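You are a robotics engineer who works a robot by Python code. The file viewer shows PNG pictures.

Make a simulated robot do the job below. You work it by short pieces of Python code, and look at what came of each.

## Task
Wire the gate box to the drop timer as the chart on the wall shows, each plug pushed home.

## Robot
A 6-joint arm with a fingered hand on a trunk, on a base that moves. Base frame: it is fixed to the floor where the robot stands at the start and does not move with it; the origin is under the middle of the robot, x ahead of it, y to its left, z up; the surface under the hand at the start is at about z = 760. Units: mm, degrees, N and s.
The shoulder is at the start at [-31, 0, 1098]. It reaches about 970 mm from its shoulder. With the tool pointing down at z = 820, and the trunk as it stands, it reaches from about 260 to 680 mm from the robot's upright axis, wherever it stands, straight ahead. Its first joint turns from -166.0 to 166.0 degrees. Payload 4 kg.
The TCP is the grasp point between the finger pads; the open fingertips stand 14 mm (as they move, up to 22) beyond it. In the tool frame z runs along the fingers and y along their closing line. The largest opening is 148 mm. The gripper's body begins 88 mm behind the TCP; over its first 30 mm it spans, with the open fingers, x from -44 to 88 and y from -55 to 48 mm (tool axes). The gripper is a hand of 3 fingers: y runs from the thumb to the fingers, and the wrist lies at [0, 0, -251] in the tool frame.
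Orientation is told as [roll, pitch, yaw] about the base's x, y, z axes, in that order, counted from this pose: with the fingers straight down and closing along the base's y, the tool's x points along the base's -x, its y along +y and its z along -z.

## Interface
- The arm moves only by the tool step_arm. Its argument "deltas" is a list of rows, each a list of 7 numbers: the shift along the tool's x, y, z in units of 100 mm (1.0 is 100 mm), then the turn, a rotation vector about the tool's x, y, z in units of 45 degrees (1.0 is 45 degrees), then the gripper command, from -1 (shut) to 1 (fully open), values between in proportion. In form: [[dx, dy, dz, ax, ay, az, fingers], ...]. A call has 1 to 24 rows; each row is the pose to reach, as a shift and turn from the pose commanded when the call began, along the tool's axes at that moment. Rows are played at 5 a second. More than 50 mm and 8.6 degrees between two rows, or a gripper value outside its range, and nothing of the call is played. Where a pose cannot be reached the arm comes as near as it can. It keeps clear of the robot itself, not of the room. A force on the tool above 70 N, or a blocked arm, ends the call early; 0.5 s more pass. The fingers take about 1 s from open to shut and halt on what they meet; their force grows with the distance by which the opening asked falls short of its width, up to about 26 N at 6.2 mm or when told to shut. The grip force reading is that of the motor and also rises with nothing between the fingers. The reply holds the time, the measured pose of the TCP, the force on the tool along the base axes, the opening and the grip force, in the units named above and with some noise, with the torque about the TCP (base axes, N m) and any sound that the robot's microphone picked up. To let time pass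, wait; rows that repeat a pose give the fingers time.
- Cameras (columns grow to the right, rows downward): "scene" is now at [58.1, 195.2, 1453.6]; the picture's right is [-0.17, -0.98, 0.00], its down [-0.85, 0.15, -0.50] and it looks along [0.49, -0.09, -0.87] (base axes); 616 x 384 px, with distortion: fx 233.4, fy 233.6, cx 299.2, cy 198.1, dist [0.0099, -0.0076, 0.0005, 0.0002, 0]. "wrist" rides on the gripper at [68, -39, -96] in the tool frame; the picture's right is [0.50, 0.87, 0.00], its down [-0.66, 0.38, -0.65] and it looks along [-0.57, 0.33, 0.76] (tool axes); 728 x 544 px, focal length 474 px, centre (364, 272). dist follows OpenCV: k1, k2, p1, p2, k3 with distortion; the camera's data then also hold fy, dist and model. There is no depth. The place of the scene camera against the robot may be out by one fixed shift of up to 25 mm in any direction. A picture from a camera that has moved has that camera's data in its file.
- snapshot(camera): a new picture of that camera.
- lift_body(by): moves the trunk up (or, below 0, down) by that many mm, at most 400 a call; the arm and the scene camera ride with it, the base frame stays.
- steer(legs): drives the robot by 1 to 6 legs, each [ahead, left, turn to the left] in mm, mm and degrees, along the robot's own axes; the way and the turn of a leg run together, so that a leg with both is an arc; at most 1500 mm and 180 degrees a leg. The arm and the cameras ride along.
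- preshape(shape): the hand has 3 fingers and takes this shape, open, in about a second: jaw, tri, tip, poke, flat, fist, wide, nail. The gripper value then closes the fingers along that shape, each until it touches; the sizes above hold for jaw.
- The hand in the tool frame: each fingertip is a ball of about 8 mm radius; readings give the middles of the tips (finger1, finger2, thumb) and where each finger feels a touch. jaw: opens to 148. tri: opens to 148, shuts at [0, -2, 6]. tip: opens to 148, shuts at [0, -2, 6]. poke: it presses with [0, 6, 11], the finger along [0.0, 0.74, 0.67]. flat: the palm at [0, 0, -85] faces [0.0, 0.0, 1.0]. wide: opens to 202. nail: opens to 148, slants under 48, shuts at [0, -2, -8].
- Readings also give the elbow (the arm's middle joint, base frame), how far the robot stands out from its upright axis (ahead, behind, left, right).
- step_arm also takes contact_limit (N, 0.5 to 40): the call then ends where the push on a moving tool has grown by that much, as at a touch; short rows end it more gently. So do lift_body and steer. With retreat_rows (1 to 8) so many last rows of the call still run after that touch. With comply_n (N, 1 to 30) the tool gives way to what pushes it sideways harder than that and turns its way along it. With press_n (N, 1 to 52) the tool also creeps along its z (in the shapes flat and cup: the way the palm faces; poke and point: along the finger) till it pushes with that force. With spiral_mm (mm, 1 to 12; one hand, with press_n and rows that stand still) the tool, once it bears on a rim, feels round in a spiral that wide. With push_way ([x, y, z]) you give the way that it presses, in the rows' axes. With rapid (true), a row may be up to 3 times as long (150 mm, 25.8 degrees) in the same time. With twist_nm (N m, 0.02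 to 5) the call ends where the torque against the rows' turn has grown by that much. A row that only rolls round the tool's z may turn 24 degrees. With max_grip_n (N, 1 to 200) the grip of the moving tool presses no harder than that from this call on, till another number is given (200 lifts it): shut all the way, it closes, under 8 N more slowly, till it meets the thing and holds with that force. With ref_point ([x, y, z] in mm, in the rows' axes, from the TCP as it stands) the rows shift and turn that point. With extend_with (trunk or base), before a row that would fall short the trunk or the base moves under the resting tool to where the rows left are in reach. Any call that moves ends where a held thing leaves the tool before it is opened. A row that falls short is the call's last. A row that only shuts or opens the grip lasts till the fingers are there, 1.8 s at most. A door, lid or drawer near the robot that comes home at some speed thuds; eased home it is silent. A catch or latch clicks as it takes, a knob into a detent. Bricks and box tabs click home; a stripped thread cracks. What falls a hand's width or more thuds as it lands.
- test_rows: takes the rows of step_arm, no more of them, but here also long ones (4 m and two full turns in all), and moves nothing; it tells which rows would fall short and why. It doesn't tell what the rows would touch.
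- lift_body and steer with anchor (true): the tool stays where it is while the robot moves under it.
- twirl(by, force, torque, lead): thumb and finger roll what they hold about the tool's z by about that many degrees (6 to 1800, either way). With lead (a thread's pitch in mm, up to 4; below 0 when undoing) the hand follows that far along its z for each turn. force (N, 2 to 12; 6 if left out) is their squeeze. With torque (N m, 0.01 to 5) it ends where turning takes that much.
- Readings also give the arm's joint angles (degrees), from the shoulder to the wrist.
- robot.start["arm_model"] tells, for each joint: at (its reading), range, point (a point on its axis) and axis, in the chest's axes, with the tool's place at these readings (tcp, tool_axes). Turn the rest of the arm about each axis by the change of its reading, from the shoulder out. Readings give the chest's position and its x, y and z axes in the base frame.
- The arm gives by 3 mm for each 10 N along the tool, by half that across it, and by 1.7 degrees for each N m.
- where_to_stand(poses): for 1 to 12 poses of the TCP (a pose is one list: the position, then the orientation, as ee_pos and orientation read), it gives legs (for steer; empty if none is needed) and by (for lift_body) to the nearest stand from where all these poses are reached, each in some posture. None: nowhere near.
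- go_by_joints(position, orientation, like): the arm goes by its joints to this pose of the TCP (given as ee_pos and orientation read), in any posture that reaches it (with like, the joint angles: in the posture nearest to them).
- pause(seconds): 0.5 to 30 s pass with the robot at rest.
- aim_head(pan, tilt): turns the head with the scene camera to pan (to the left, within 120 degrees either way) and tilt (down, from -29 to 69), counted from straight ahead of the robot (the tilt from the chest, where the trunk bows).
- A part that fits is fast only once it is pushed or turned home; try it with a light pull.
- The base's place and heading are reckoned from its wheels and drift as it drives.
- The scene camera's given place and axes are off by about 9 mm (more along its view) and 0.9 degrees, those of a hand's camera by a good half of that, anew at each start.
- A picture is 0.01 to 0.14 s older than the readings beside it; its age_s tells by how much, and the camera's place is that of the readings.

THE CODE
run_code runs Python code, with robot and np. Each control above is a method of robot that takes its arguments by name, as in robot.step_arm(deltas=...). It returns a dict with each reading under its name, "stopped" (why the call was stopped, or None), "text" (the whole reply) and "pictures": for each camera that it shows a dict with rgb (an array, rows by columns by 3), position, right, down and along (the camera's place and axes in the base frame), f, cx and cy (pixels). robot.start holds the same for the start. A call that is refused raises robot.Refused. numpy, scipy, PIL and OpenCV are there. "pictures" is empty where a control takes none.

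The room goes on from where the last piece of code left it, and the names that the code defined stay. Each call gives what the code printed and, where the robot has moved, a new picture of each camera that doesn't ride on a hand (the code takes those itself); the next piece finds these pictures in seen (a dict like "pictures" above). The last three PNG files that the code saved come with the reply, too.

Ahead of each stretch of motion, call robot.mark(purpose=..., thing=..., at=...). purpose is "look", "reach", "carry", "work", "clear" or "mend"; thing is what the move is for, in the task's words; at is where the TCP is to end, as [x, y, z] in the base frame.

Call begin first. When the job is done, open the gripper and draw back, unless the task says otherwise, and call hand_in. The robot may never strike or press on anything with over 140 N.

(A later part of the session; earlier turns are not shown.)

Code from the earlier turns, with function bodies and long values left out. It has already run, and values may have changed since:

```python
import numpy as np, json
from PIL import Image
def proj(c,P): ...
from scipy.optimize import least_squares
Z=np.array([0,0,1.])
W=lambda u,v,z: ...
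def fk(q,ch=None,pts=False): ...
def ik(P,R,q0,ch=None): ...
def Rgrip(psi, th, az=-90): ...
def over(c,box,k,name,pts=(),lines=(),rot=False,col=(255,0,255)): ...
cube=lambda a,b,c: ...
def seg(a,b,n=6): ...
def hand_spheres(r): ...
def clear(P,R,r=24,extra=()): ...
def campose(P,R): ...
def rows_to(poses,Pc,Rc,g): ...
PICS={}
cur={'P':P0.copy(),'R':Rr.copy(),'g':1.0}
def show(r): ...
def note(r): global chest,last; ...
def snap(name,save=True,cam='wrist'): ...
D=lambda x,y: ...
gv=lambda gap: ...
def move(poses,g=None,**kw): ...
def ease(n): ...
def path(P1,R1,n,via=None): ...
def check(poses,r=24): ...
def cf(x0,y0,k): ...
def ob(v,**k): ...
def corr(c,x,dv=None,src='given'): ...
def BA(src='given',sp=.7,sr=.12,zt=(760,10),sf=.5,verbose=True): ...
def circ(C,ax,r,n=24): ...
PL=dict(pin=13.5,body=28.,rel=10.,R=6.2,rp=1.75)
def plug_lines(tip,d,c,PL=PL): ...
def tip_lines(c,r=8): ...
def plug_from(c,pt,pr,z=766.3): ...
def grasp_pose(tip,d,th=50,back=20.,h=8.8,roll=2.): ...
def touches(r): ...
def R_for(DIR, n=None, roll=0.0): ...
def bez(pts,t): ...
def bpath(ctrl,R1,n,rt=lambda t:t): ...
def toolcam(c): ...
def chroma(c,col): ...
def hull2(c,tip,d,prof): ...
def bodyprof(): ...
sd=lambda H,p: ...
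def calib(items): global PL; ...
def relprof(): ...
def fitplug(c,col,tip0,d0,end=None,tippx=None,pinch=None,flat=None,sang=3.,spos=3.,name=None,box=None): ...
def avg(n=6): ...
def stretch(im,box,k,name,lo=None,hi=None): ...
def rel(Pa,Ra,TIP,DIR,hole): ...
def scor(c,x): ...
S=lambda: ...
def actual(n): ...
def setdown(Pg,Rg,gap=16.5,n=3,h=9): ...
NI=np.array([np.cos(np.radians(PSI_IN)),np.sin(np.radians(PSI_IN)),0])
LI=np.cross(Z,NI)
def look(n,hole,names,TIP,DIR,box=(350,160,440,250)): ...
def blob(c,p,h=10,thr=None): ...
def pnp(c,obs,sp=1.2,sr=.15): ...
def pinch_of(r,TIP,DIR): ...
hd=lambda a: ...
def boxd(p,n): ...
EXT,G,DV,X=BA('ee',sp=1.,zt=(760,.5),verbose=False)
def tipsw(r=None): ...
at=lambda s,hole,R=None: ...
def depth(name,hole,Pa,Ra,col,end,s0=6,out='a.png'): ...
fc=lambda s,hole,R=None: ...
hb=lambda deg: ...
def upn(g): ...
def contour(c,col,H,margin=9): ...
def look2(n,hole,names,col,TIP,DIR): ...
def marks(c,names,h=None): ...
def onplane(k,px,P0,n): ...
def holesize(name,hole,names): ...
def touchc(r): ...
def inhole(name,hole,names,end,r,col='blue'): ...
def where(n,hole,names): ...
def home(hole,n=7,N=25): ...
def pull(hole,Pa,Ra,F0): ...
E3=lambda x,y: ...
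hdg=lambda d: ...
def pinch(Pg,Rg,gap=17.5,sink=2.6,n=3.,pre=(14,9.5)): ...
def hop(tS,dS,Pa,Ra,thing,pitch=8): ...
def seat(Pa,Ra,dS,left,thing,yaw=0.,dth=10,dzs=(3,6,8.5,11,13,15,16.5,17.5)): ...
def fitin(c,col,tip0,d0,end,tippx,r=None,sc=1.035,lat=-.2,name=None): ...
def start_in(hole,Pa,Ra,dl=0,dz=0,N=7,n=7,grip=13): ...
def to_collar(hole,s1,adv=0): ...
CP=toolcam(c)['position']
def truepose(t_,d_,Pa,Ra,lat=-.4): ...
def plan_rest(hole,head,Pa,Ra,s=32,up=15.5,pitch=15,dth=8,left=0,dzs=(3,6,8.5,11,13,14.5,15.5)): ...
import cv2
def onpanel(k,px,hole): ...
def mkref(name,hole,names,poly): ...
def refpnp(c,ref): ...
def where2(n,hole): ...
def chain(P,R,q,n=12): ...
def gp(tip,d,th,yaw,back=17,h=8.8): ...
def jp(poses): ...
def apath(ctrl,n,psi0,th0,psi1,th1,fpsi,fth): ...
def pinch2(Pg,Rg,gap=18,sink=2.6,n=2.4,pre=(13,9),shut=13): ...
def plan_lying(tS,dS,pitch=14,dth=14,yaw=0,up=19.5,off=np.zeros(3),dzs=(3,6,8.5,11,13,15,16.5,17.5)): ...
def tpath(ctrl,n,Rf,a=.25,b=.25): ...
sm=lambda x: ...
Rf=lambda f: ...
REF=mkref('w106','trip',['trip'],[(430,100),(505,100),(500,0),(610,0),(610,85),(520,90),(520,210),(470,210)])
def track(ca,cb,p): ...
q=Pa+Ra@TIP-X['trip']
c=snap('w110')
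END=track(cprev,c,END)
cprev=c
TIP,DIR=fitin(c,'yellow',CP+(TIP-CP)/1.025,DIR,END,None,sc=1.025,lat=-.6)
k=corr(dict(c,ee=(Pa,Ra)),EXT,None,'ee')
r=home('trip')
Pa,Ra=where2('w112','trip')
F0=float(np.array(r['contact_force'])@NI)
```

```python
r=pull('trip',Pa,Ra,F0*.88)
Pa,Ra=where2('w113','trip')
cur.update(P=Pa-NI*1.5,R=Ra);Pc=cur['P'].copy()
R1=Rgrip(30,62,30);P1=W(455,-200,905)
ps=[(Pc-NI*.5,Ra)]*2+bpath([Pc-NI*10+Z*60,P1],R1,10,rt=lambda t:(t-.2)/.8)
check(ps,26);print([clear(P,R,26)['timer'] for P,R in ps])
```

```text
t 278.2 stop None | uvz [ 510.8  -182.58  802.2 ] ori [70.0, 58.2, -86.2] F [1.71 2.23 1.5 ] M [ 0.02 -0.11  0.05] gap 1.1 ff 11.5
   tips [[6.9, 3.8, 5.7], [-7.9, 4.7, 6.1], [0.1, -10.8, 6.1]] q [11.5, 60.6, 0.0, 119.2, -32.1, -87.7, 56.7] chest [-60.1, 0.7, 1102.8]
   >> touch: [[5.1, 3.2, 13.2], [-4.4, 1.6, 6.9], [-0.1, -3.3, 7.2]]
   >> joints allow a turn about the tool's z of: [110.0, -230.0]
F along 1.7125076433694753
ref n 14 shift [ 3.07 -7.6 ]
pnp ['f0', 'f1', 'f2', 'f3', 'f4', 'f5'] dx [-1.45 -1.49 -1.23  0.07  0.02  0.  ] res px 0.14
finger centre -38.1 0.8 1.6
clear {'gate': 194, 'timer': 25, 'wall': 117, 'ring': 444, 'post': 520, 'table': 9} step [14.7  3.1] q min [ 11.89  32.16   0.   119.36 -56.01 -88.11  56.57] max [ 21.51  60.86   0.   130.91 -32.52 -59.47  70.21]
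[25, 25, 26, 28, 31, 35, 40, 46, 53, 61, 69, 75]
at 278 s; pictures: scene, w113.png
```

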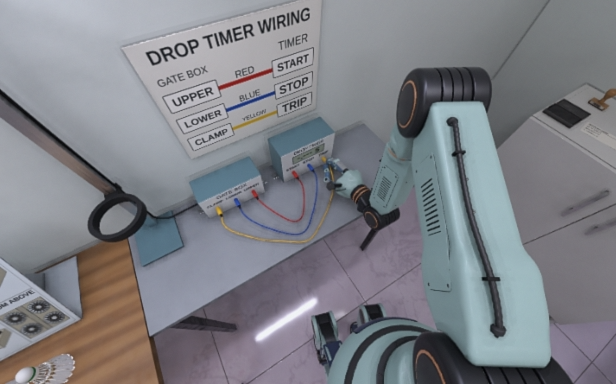

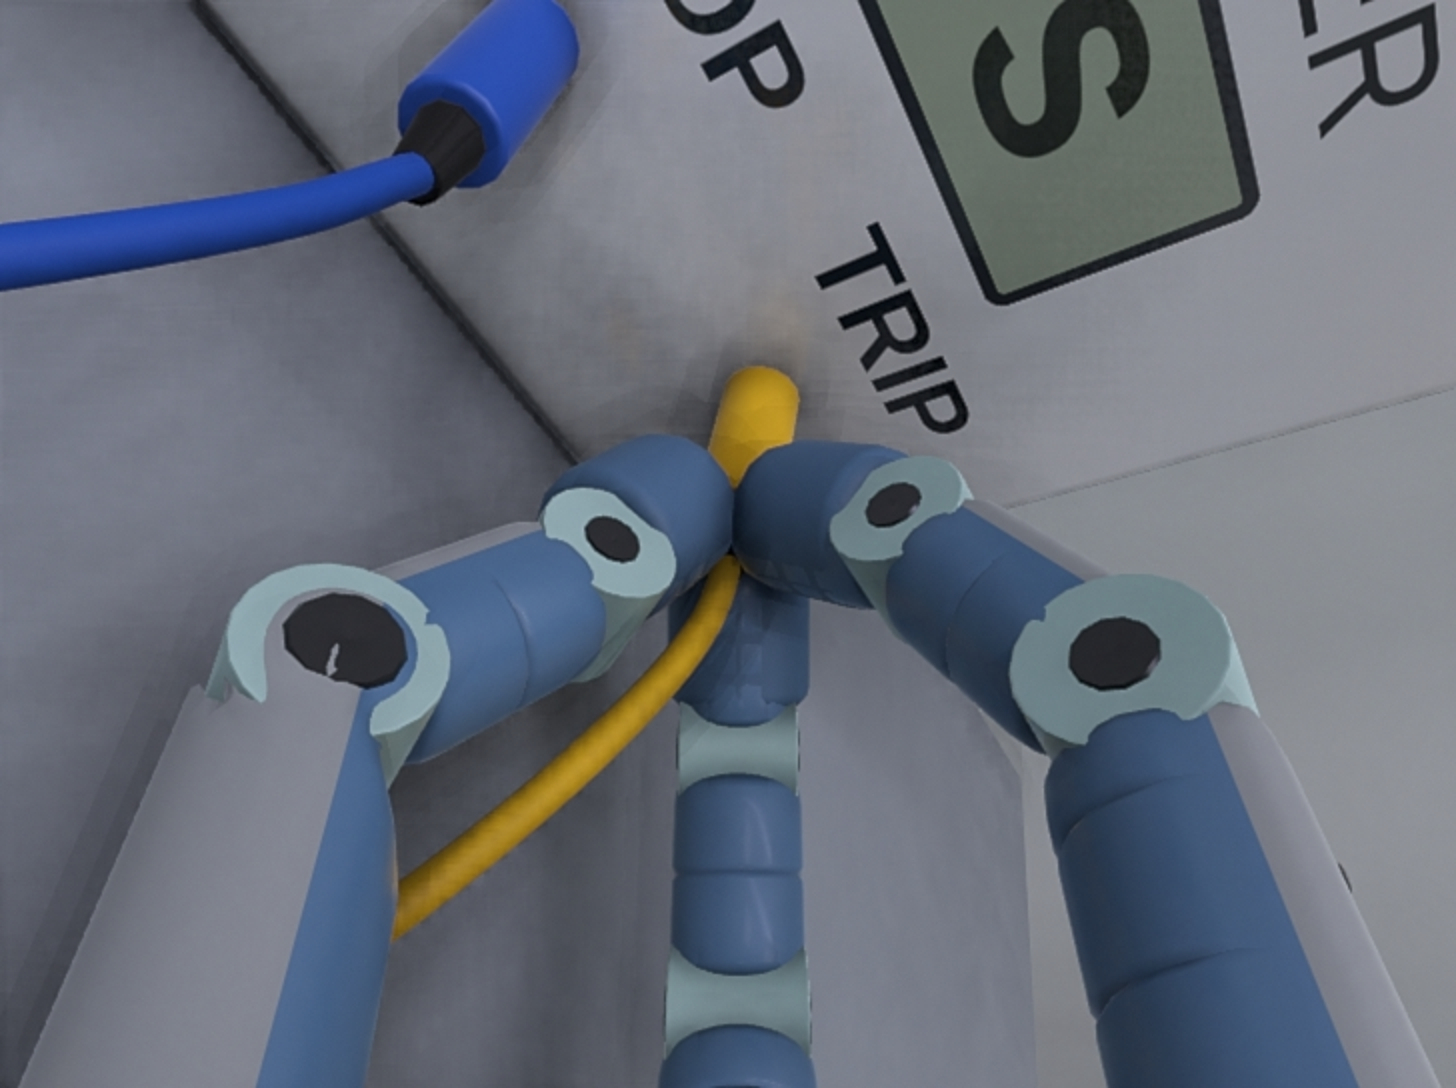

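```python
R1=Rgrip(32,60,30);P1=W(435,-215,935)
ps=[(Pc-NI*.5,Ra)]+bpath([Pc-NI*10+Z*75,P1],R1,12,rt=lambda t:(t-.2)/.8)
gaps=[26,26,26,28,34,45,60,78,96,114,130,142,148]
print([(lambda d:(d['timer'],d['table']))(clear(P,R,g_/2+8)) for (P,R),g_ in zip(ps,gaps)]);print(jp(ps)[-1].round())
robot.mark(purpose='clear',thing='let go of the yellow plug and draw back',at=P1.round(1).tolist())
r=move(ps,g=[gv(g_) for g_ in gaps],max_grip_n=200)
c=snap('w114');cs=snap('s114',cam='scene')
```

```text
[(26, 9), (27, 17), (29, 27), (31, 39), (34, 56), (37, 71), (42, 81), (53, 91), (68, 100), (83, 108), (98, 115), (110, 121), (119, 126)]
[ 26.  26.   0. 131. -66. -57.  77.]
t 281.9 stop None | uvz [ 436.31 -215.04  936.8 ] ori [40.8, 48.6, -99.4] F [-0.33 -0.3  -0.2 ] M [-0.01  0.01 -0.04] gap 145.0 ff 0.0
   tips [[71.7, 40.7, 5.6], [-71.4, 40.7, 6.2], [0.2, -82.2, 6.0]] q [25.3, 26.2, 0.0, 131.1, -65.5, -56.1, 77.5] chest [-60.4, 0.4, 1102.7]
   >> joints allow a turn about the tool's z of: [90.0, -250.0]
at 282 s; pictures: scene, w114.png, s114.png
```

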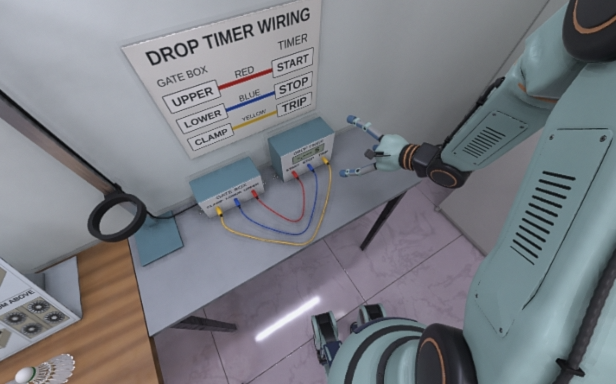

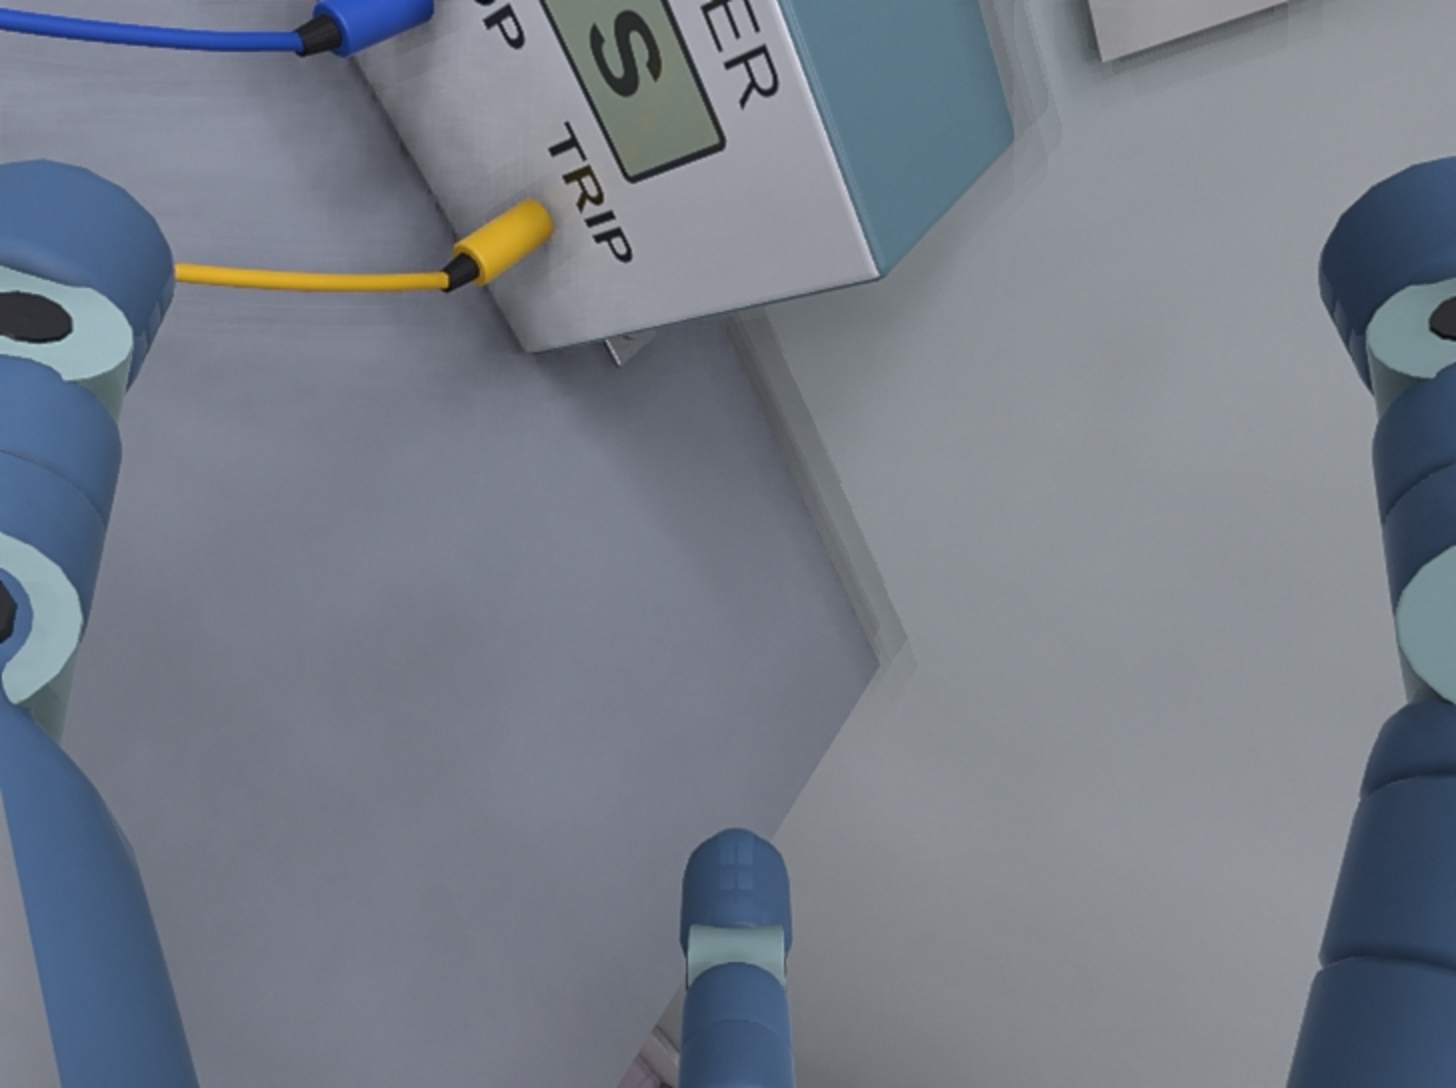

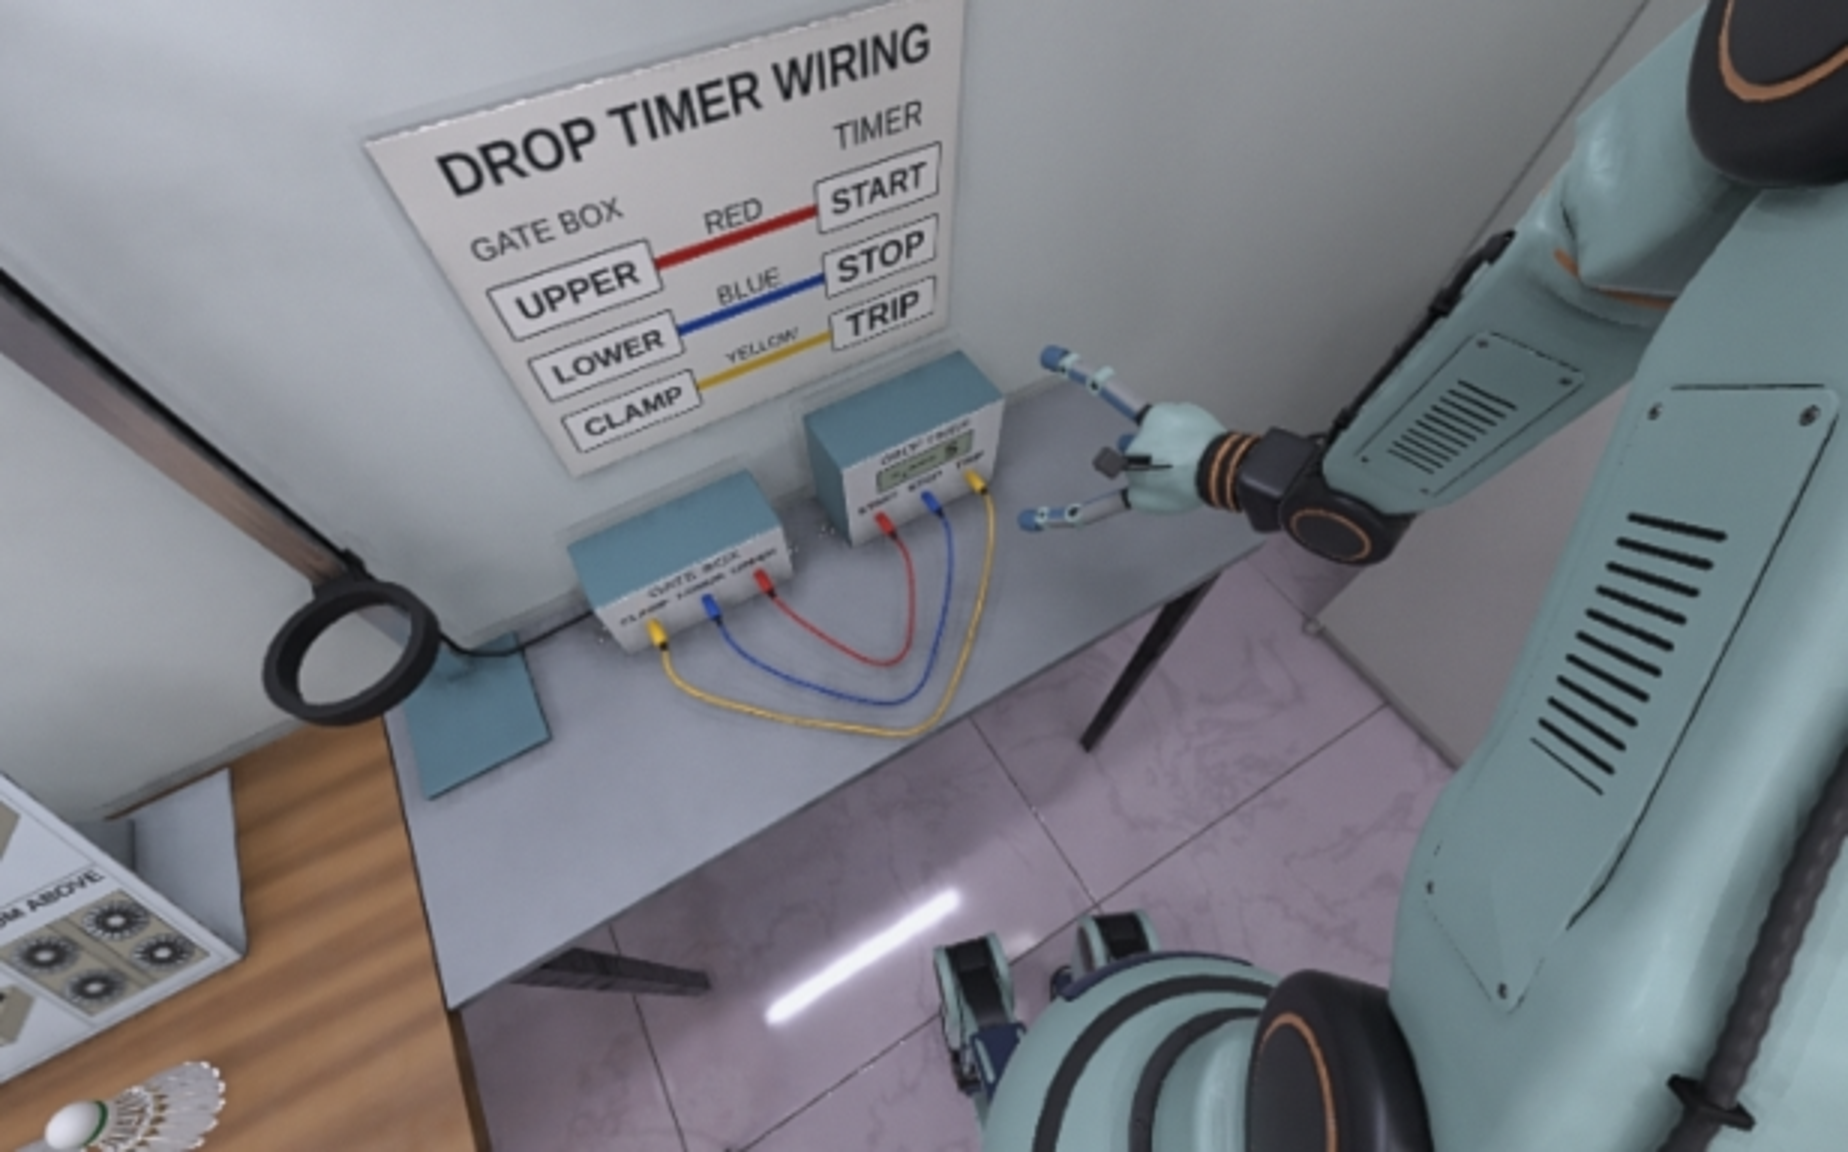

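```python
for n,hole,col in(('w114','trip','yellow'),('w110','stop','blue'),('w104','start','red'),('w98','lower','blue'),('w99','upper','red')):
    k=corr(PICS[n],EXT,None,'ee')
    try:
        t,d=fitplug(k,col,X[hole]+NI*PL['pin'],NI.copy(),sang=1,spos=3)
        print(n,hole,'barrel front to panel (mm)',round(float((X[hole]-(t-d*PL['pin']))@NI),1))
    except Exception as ex: print(n,hole,ex)
a=robot.start['pictures']['scene']['rgb'];b=cs['rgb']
Image.fromarray(np.vstack([a[60:340,0:460],b[60:340,0:460]])).resize((1150,1400),Image.BICUBIC).save('a.png')
ims=np.mean([robot.snapshot(camera='scene')['pictures']['scene']['rgb'].astype(float) for _ in range(5)],0)
Image.fromarray(np.clip(ims,0,255).astype(np.uint8)).crop((185,110,350,255)).resize((1320,1160),Image.BICUBIC).save('b.png')
```

```text
fit n 147 rms 0.23 mean 0.19 dx [-3.6  -0.67  6.51 -0.35 -0.34]
w114 trip barrel front to panel (mm) 3.6
fit n 308 rms 0.58 mean -0.07 dx [ 0.89  1.26  0.23 -0.21 -4.96]
w110 stop barrel front to panel (mm) -1.2
fit n 391 rms 0.25 mean -0.03 dx [-1.15  0.88  3.33  0.   -1.69]
w104 start barrel front to panel (mm) 0.8
fit n 196 rms 0.41 mean -0.12 dx [ 3.43 -0.12  0.96 -0.26 -1.22]
w98 lower barrel front to panel (mm) -3.2
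fit n 224 rms 0.33 mean 0.01 dx [-1.27  2.26  3.69 -0.83  0.52]
w99 upper barrel front to panel (mm) 0.4
at 282 s; pictures: a.png, b.png
```

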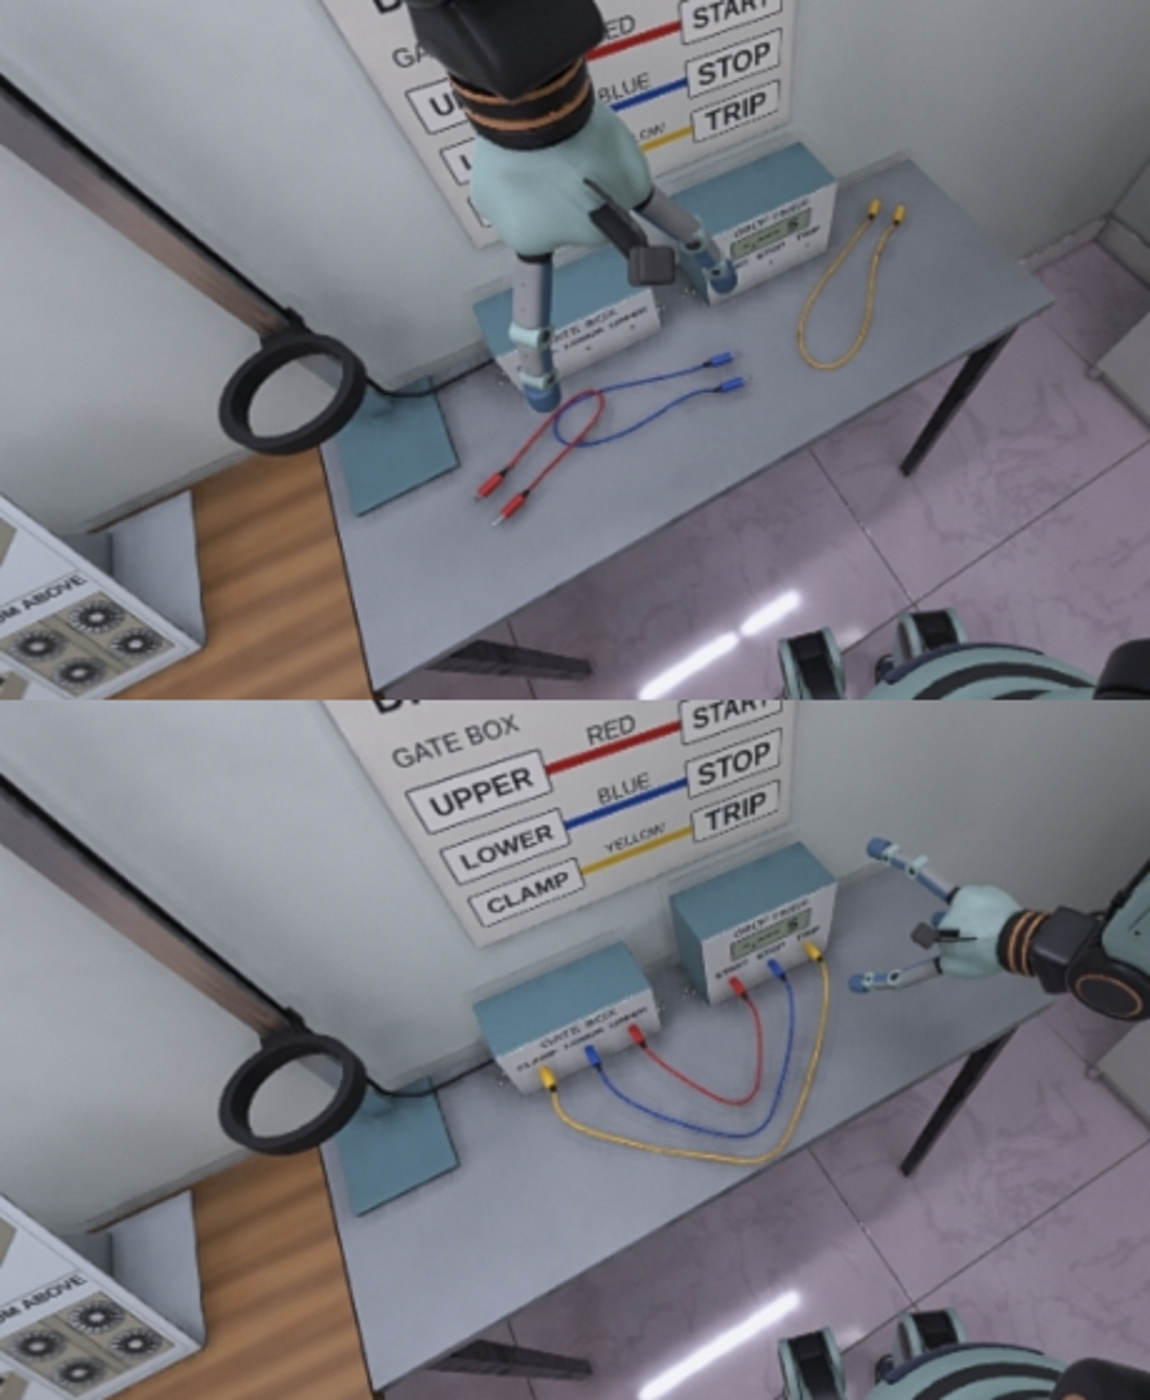

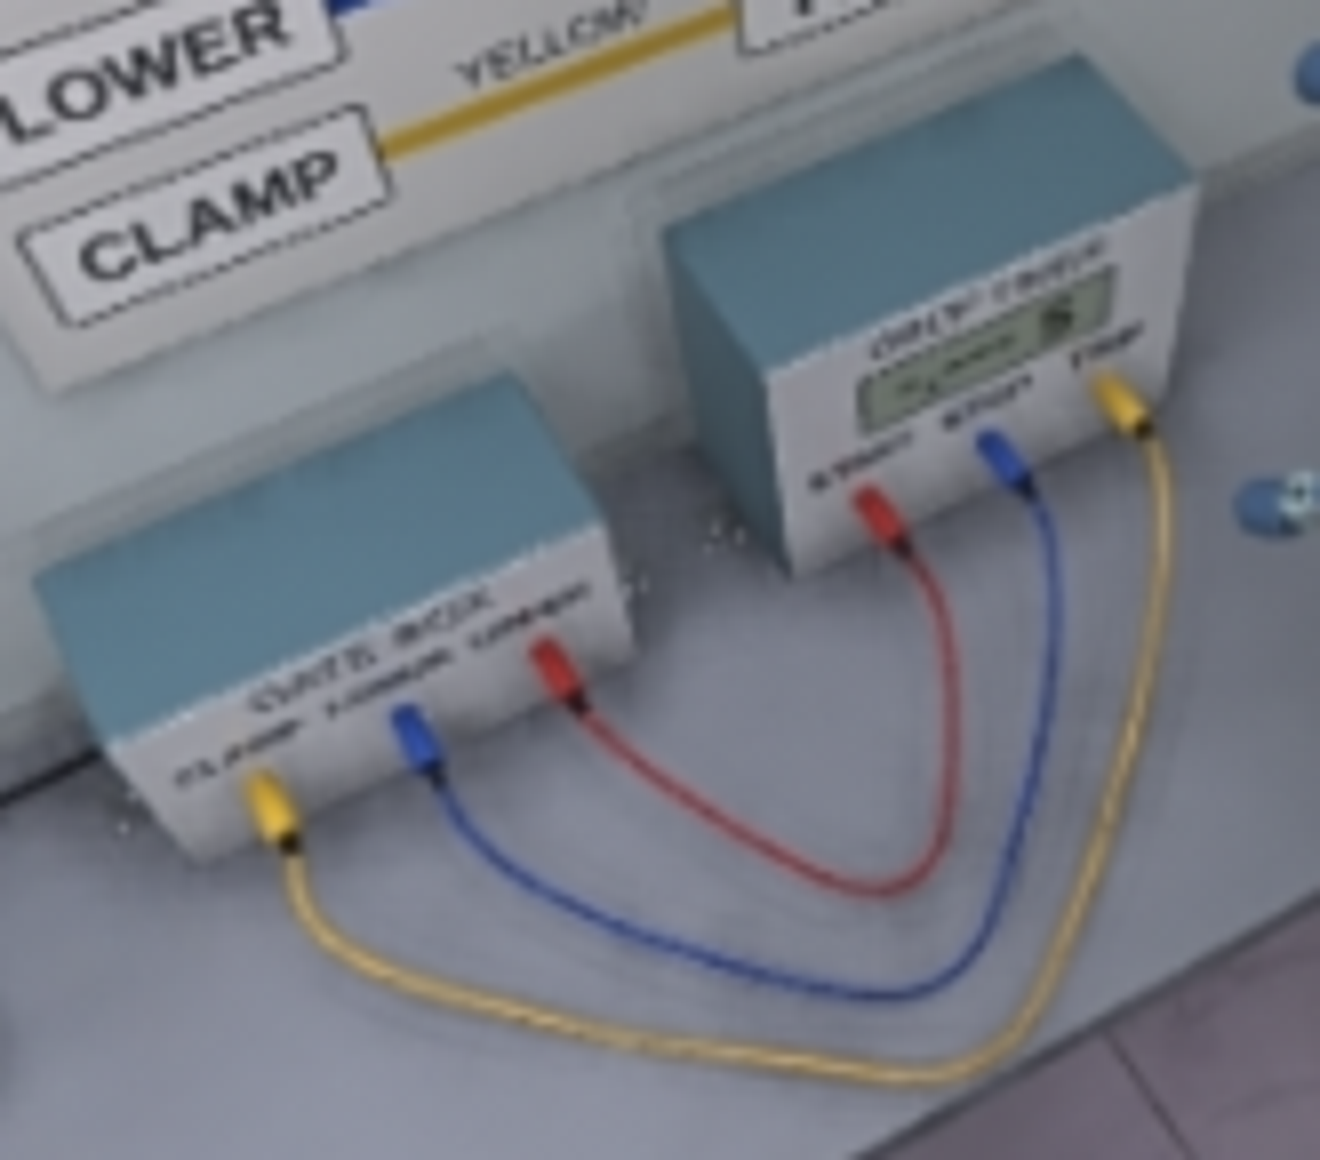

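```python
def gapfit(c,hole,col,pose):
    k=corr(dict(c,ee=pose),EXT,None,'ee');sc=1.035
    prof=[(s_*sc,r_*1.02) for s_,r_ in bodyprof()];H=lambda x:hull2(k,X[hole]+NI*(PL['pin']*sc-x[0]),NI,prof)
    p=contour(k,col,H([0]),12);s_=sd(H([0]),p)
    a,b=proj(k,X[hole]),proj(k,X[hole]-NI*28);f_=(p-a)@(b-a)/((b-a)@(b-a));p=p[(np.abs(s_)<7)&(f_<.3)]
    x=least_squares(lambda x:sd(H(x),p),[0.],loss='soft_l1',diff_step=None,jac='3-point').x
    print(hole,'gap',x.round(2),'n',len(p),'rms',sd(H(x),p).std().round(2));return k
c=PICS['w114'];k0=corr(c,EXT,None,'ee')
# lettering reference warped to this view
p=proj(k0,REF['P']).astype(np.float32);H,_=cv2.findHomography(REF['f'],p);g=cv2.cvtColor(c['rgb'],cv2.COLOR_RGB2GRAY)
w=cv2.warpPerspective(cv2.GaussianBlur(REF['g'],(0,0),.8),H,(728,544),borderMode=cv2.BORDER_REPLICATE)
w=np.clip(w*float(np.median(g[60:140,270:330]))/np.median(w[60:140,270:330]),0,255).astype(np.uint8)
q,st,er=cv2.calcOpticalFlowPyrLK(w,g,p.reshape(-1,1,2),None,winSize=(17,17),maxLevel=2);q=q.reshape(-1,2);d=q-p
ok=(st.ravel()>0)&(p[:,1]>15);ok&=np.linalg.norm(d-np.median(d[ok],0),axis=1)<1;idx=np.where(ok)[0][:8]
for j,i in enumerate(idx): X['f%d'%j]=REF['P'][i]
pose=pnp(c,{'f%d'%j:q[i] for j,i in enumerate(idx)},sp=2)
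k=gapfit(c,'trip','yellow',pose)
over(k,(205,70,325,160),10,'a.png',[X['trip']],plug_lines(X['trip']+NI*PL['pin'],NI,k))
pose=refpnp(PICS['w112'],REF);print('while pressed with 24 N:');gapfit(PICS['w112'],'trip','yellow',pose)
pose=refpnp(PICS['w111'],REF);
```

```text
pnp ['f0', 'f1', 'f2', 'f3', 'f4', 'f5', 'f6', 'f7'] dx [-0.28 -0.26 -1.28 -0.    0.03 -0.01] res px 0.24
trip gap [-0.55] n 68 rms 0.15
ref n 10 shift [ 3.92 -9.01]
pnp ['f0', 'f1', 'f2', 'f3', 'f4', 'f5'] dx [-0.43 -1.93 -1.91  0.05  0.02 -0.02] res px 0.23
while pressed with 24 N:
trip gap [-0.91] n 128 rms 0.84
ref n 17 shift [ 4.16 -7.11]
pnp ['f0', 'f1', 'f2', 'f3', 'f4', 'f5'] dx [-1.86 -1.27 -1.48  0.12  0.05 -0.  ] res px 0.24
at 282 s; pictures: a.png
```

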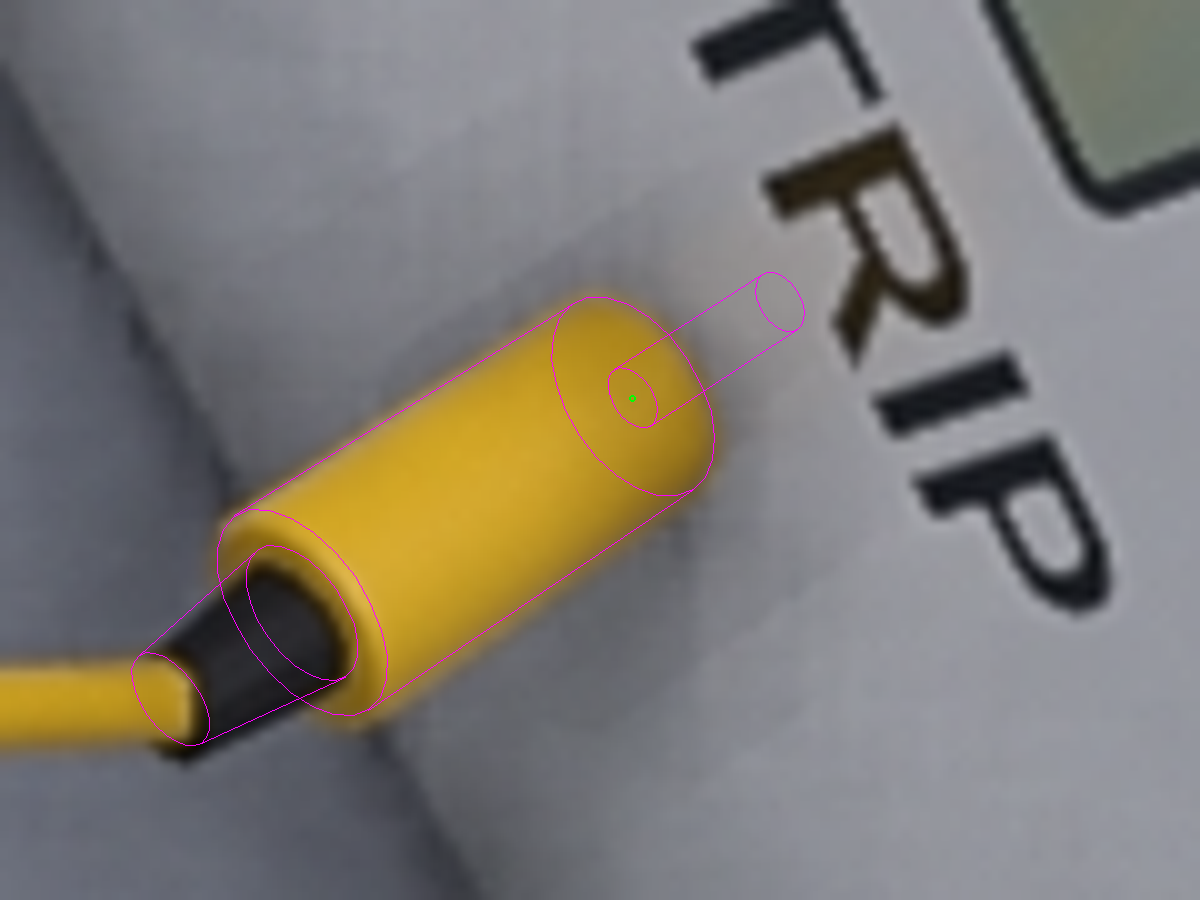

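Request:
hand_in()

```text
Handed in.
```

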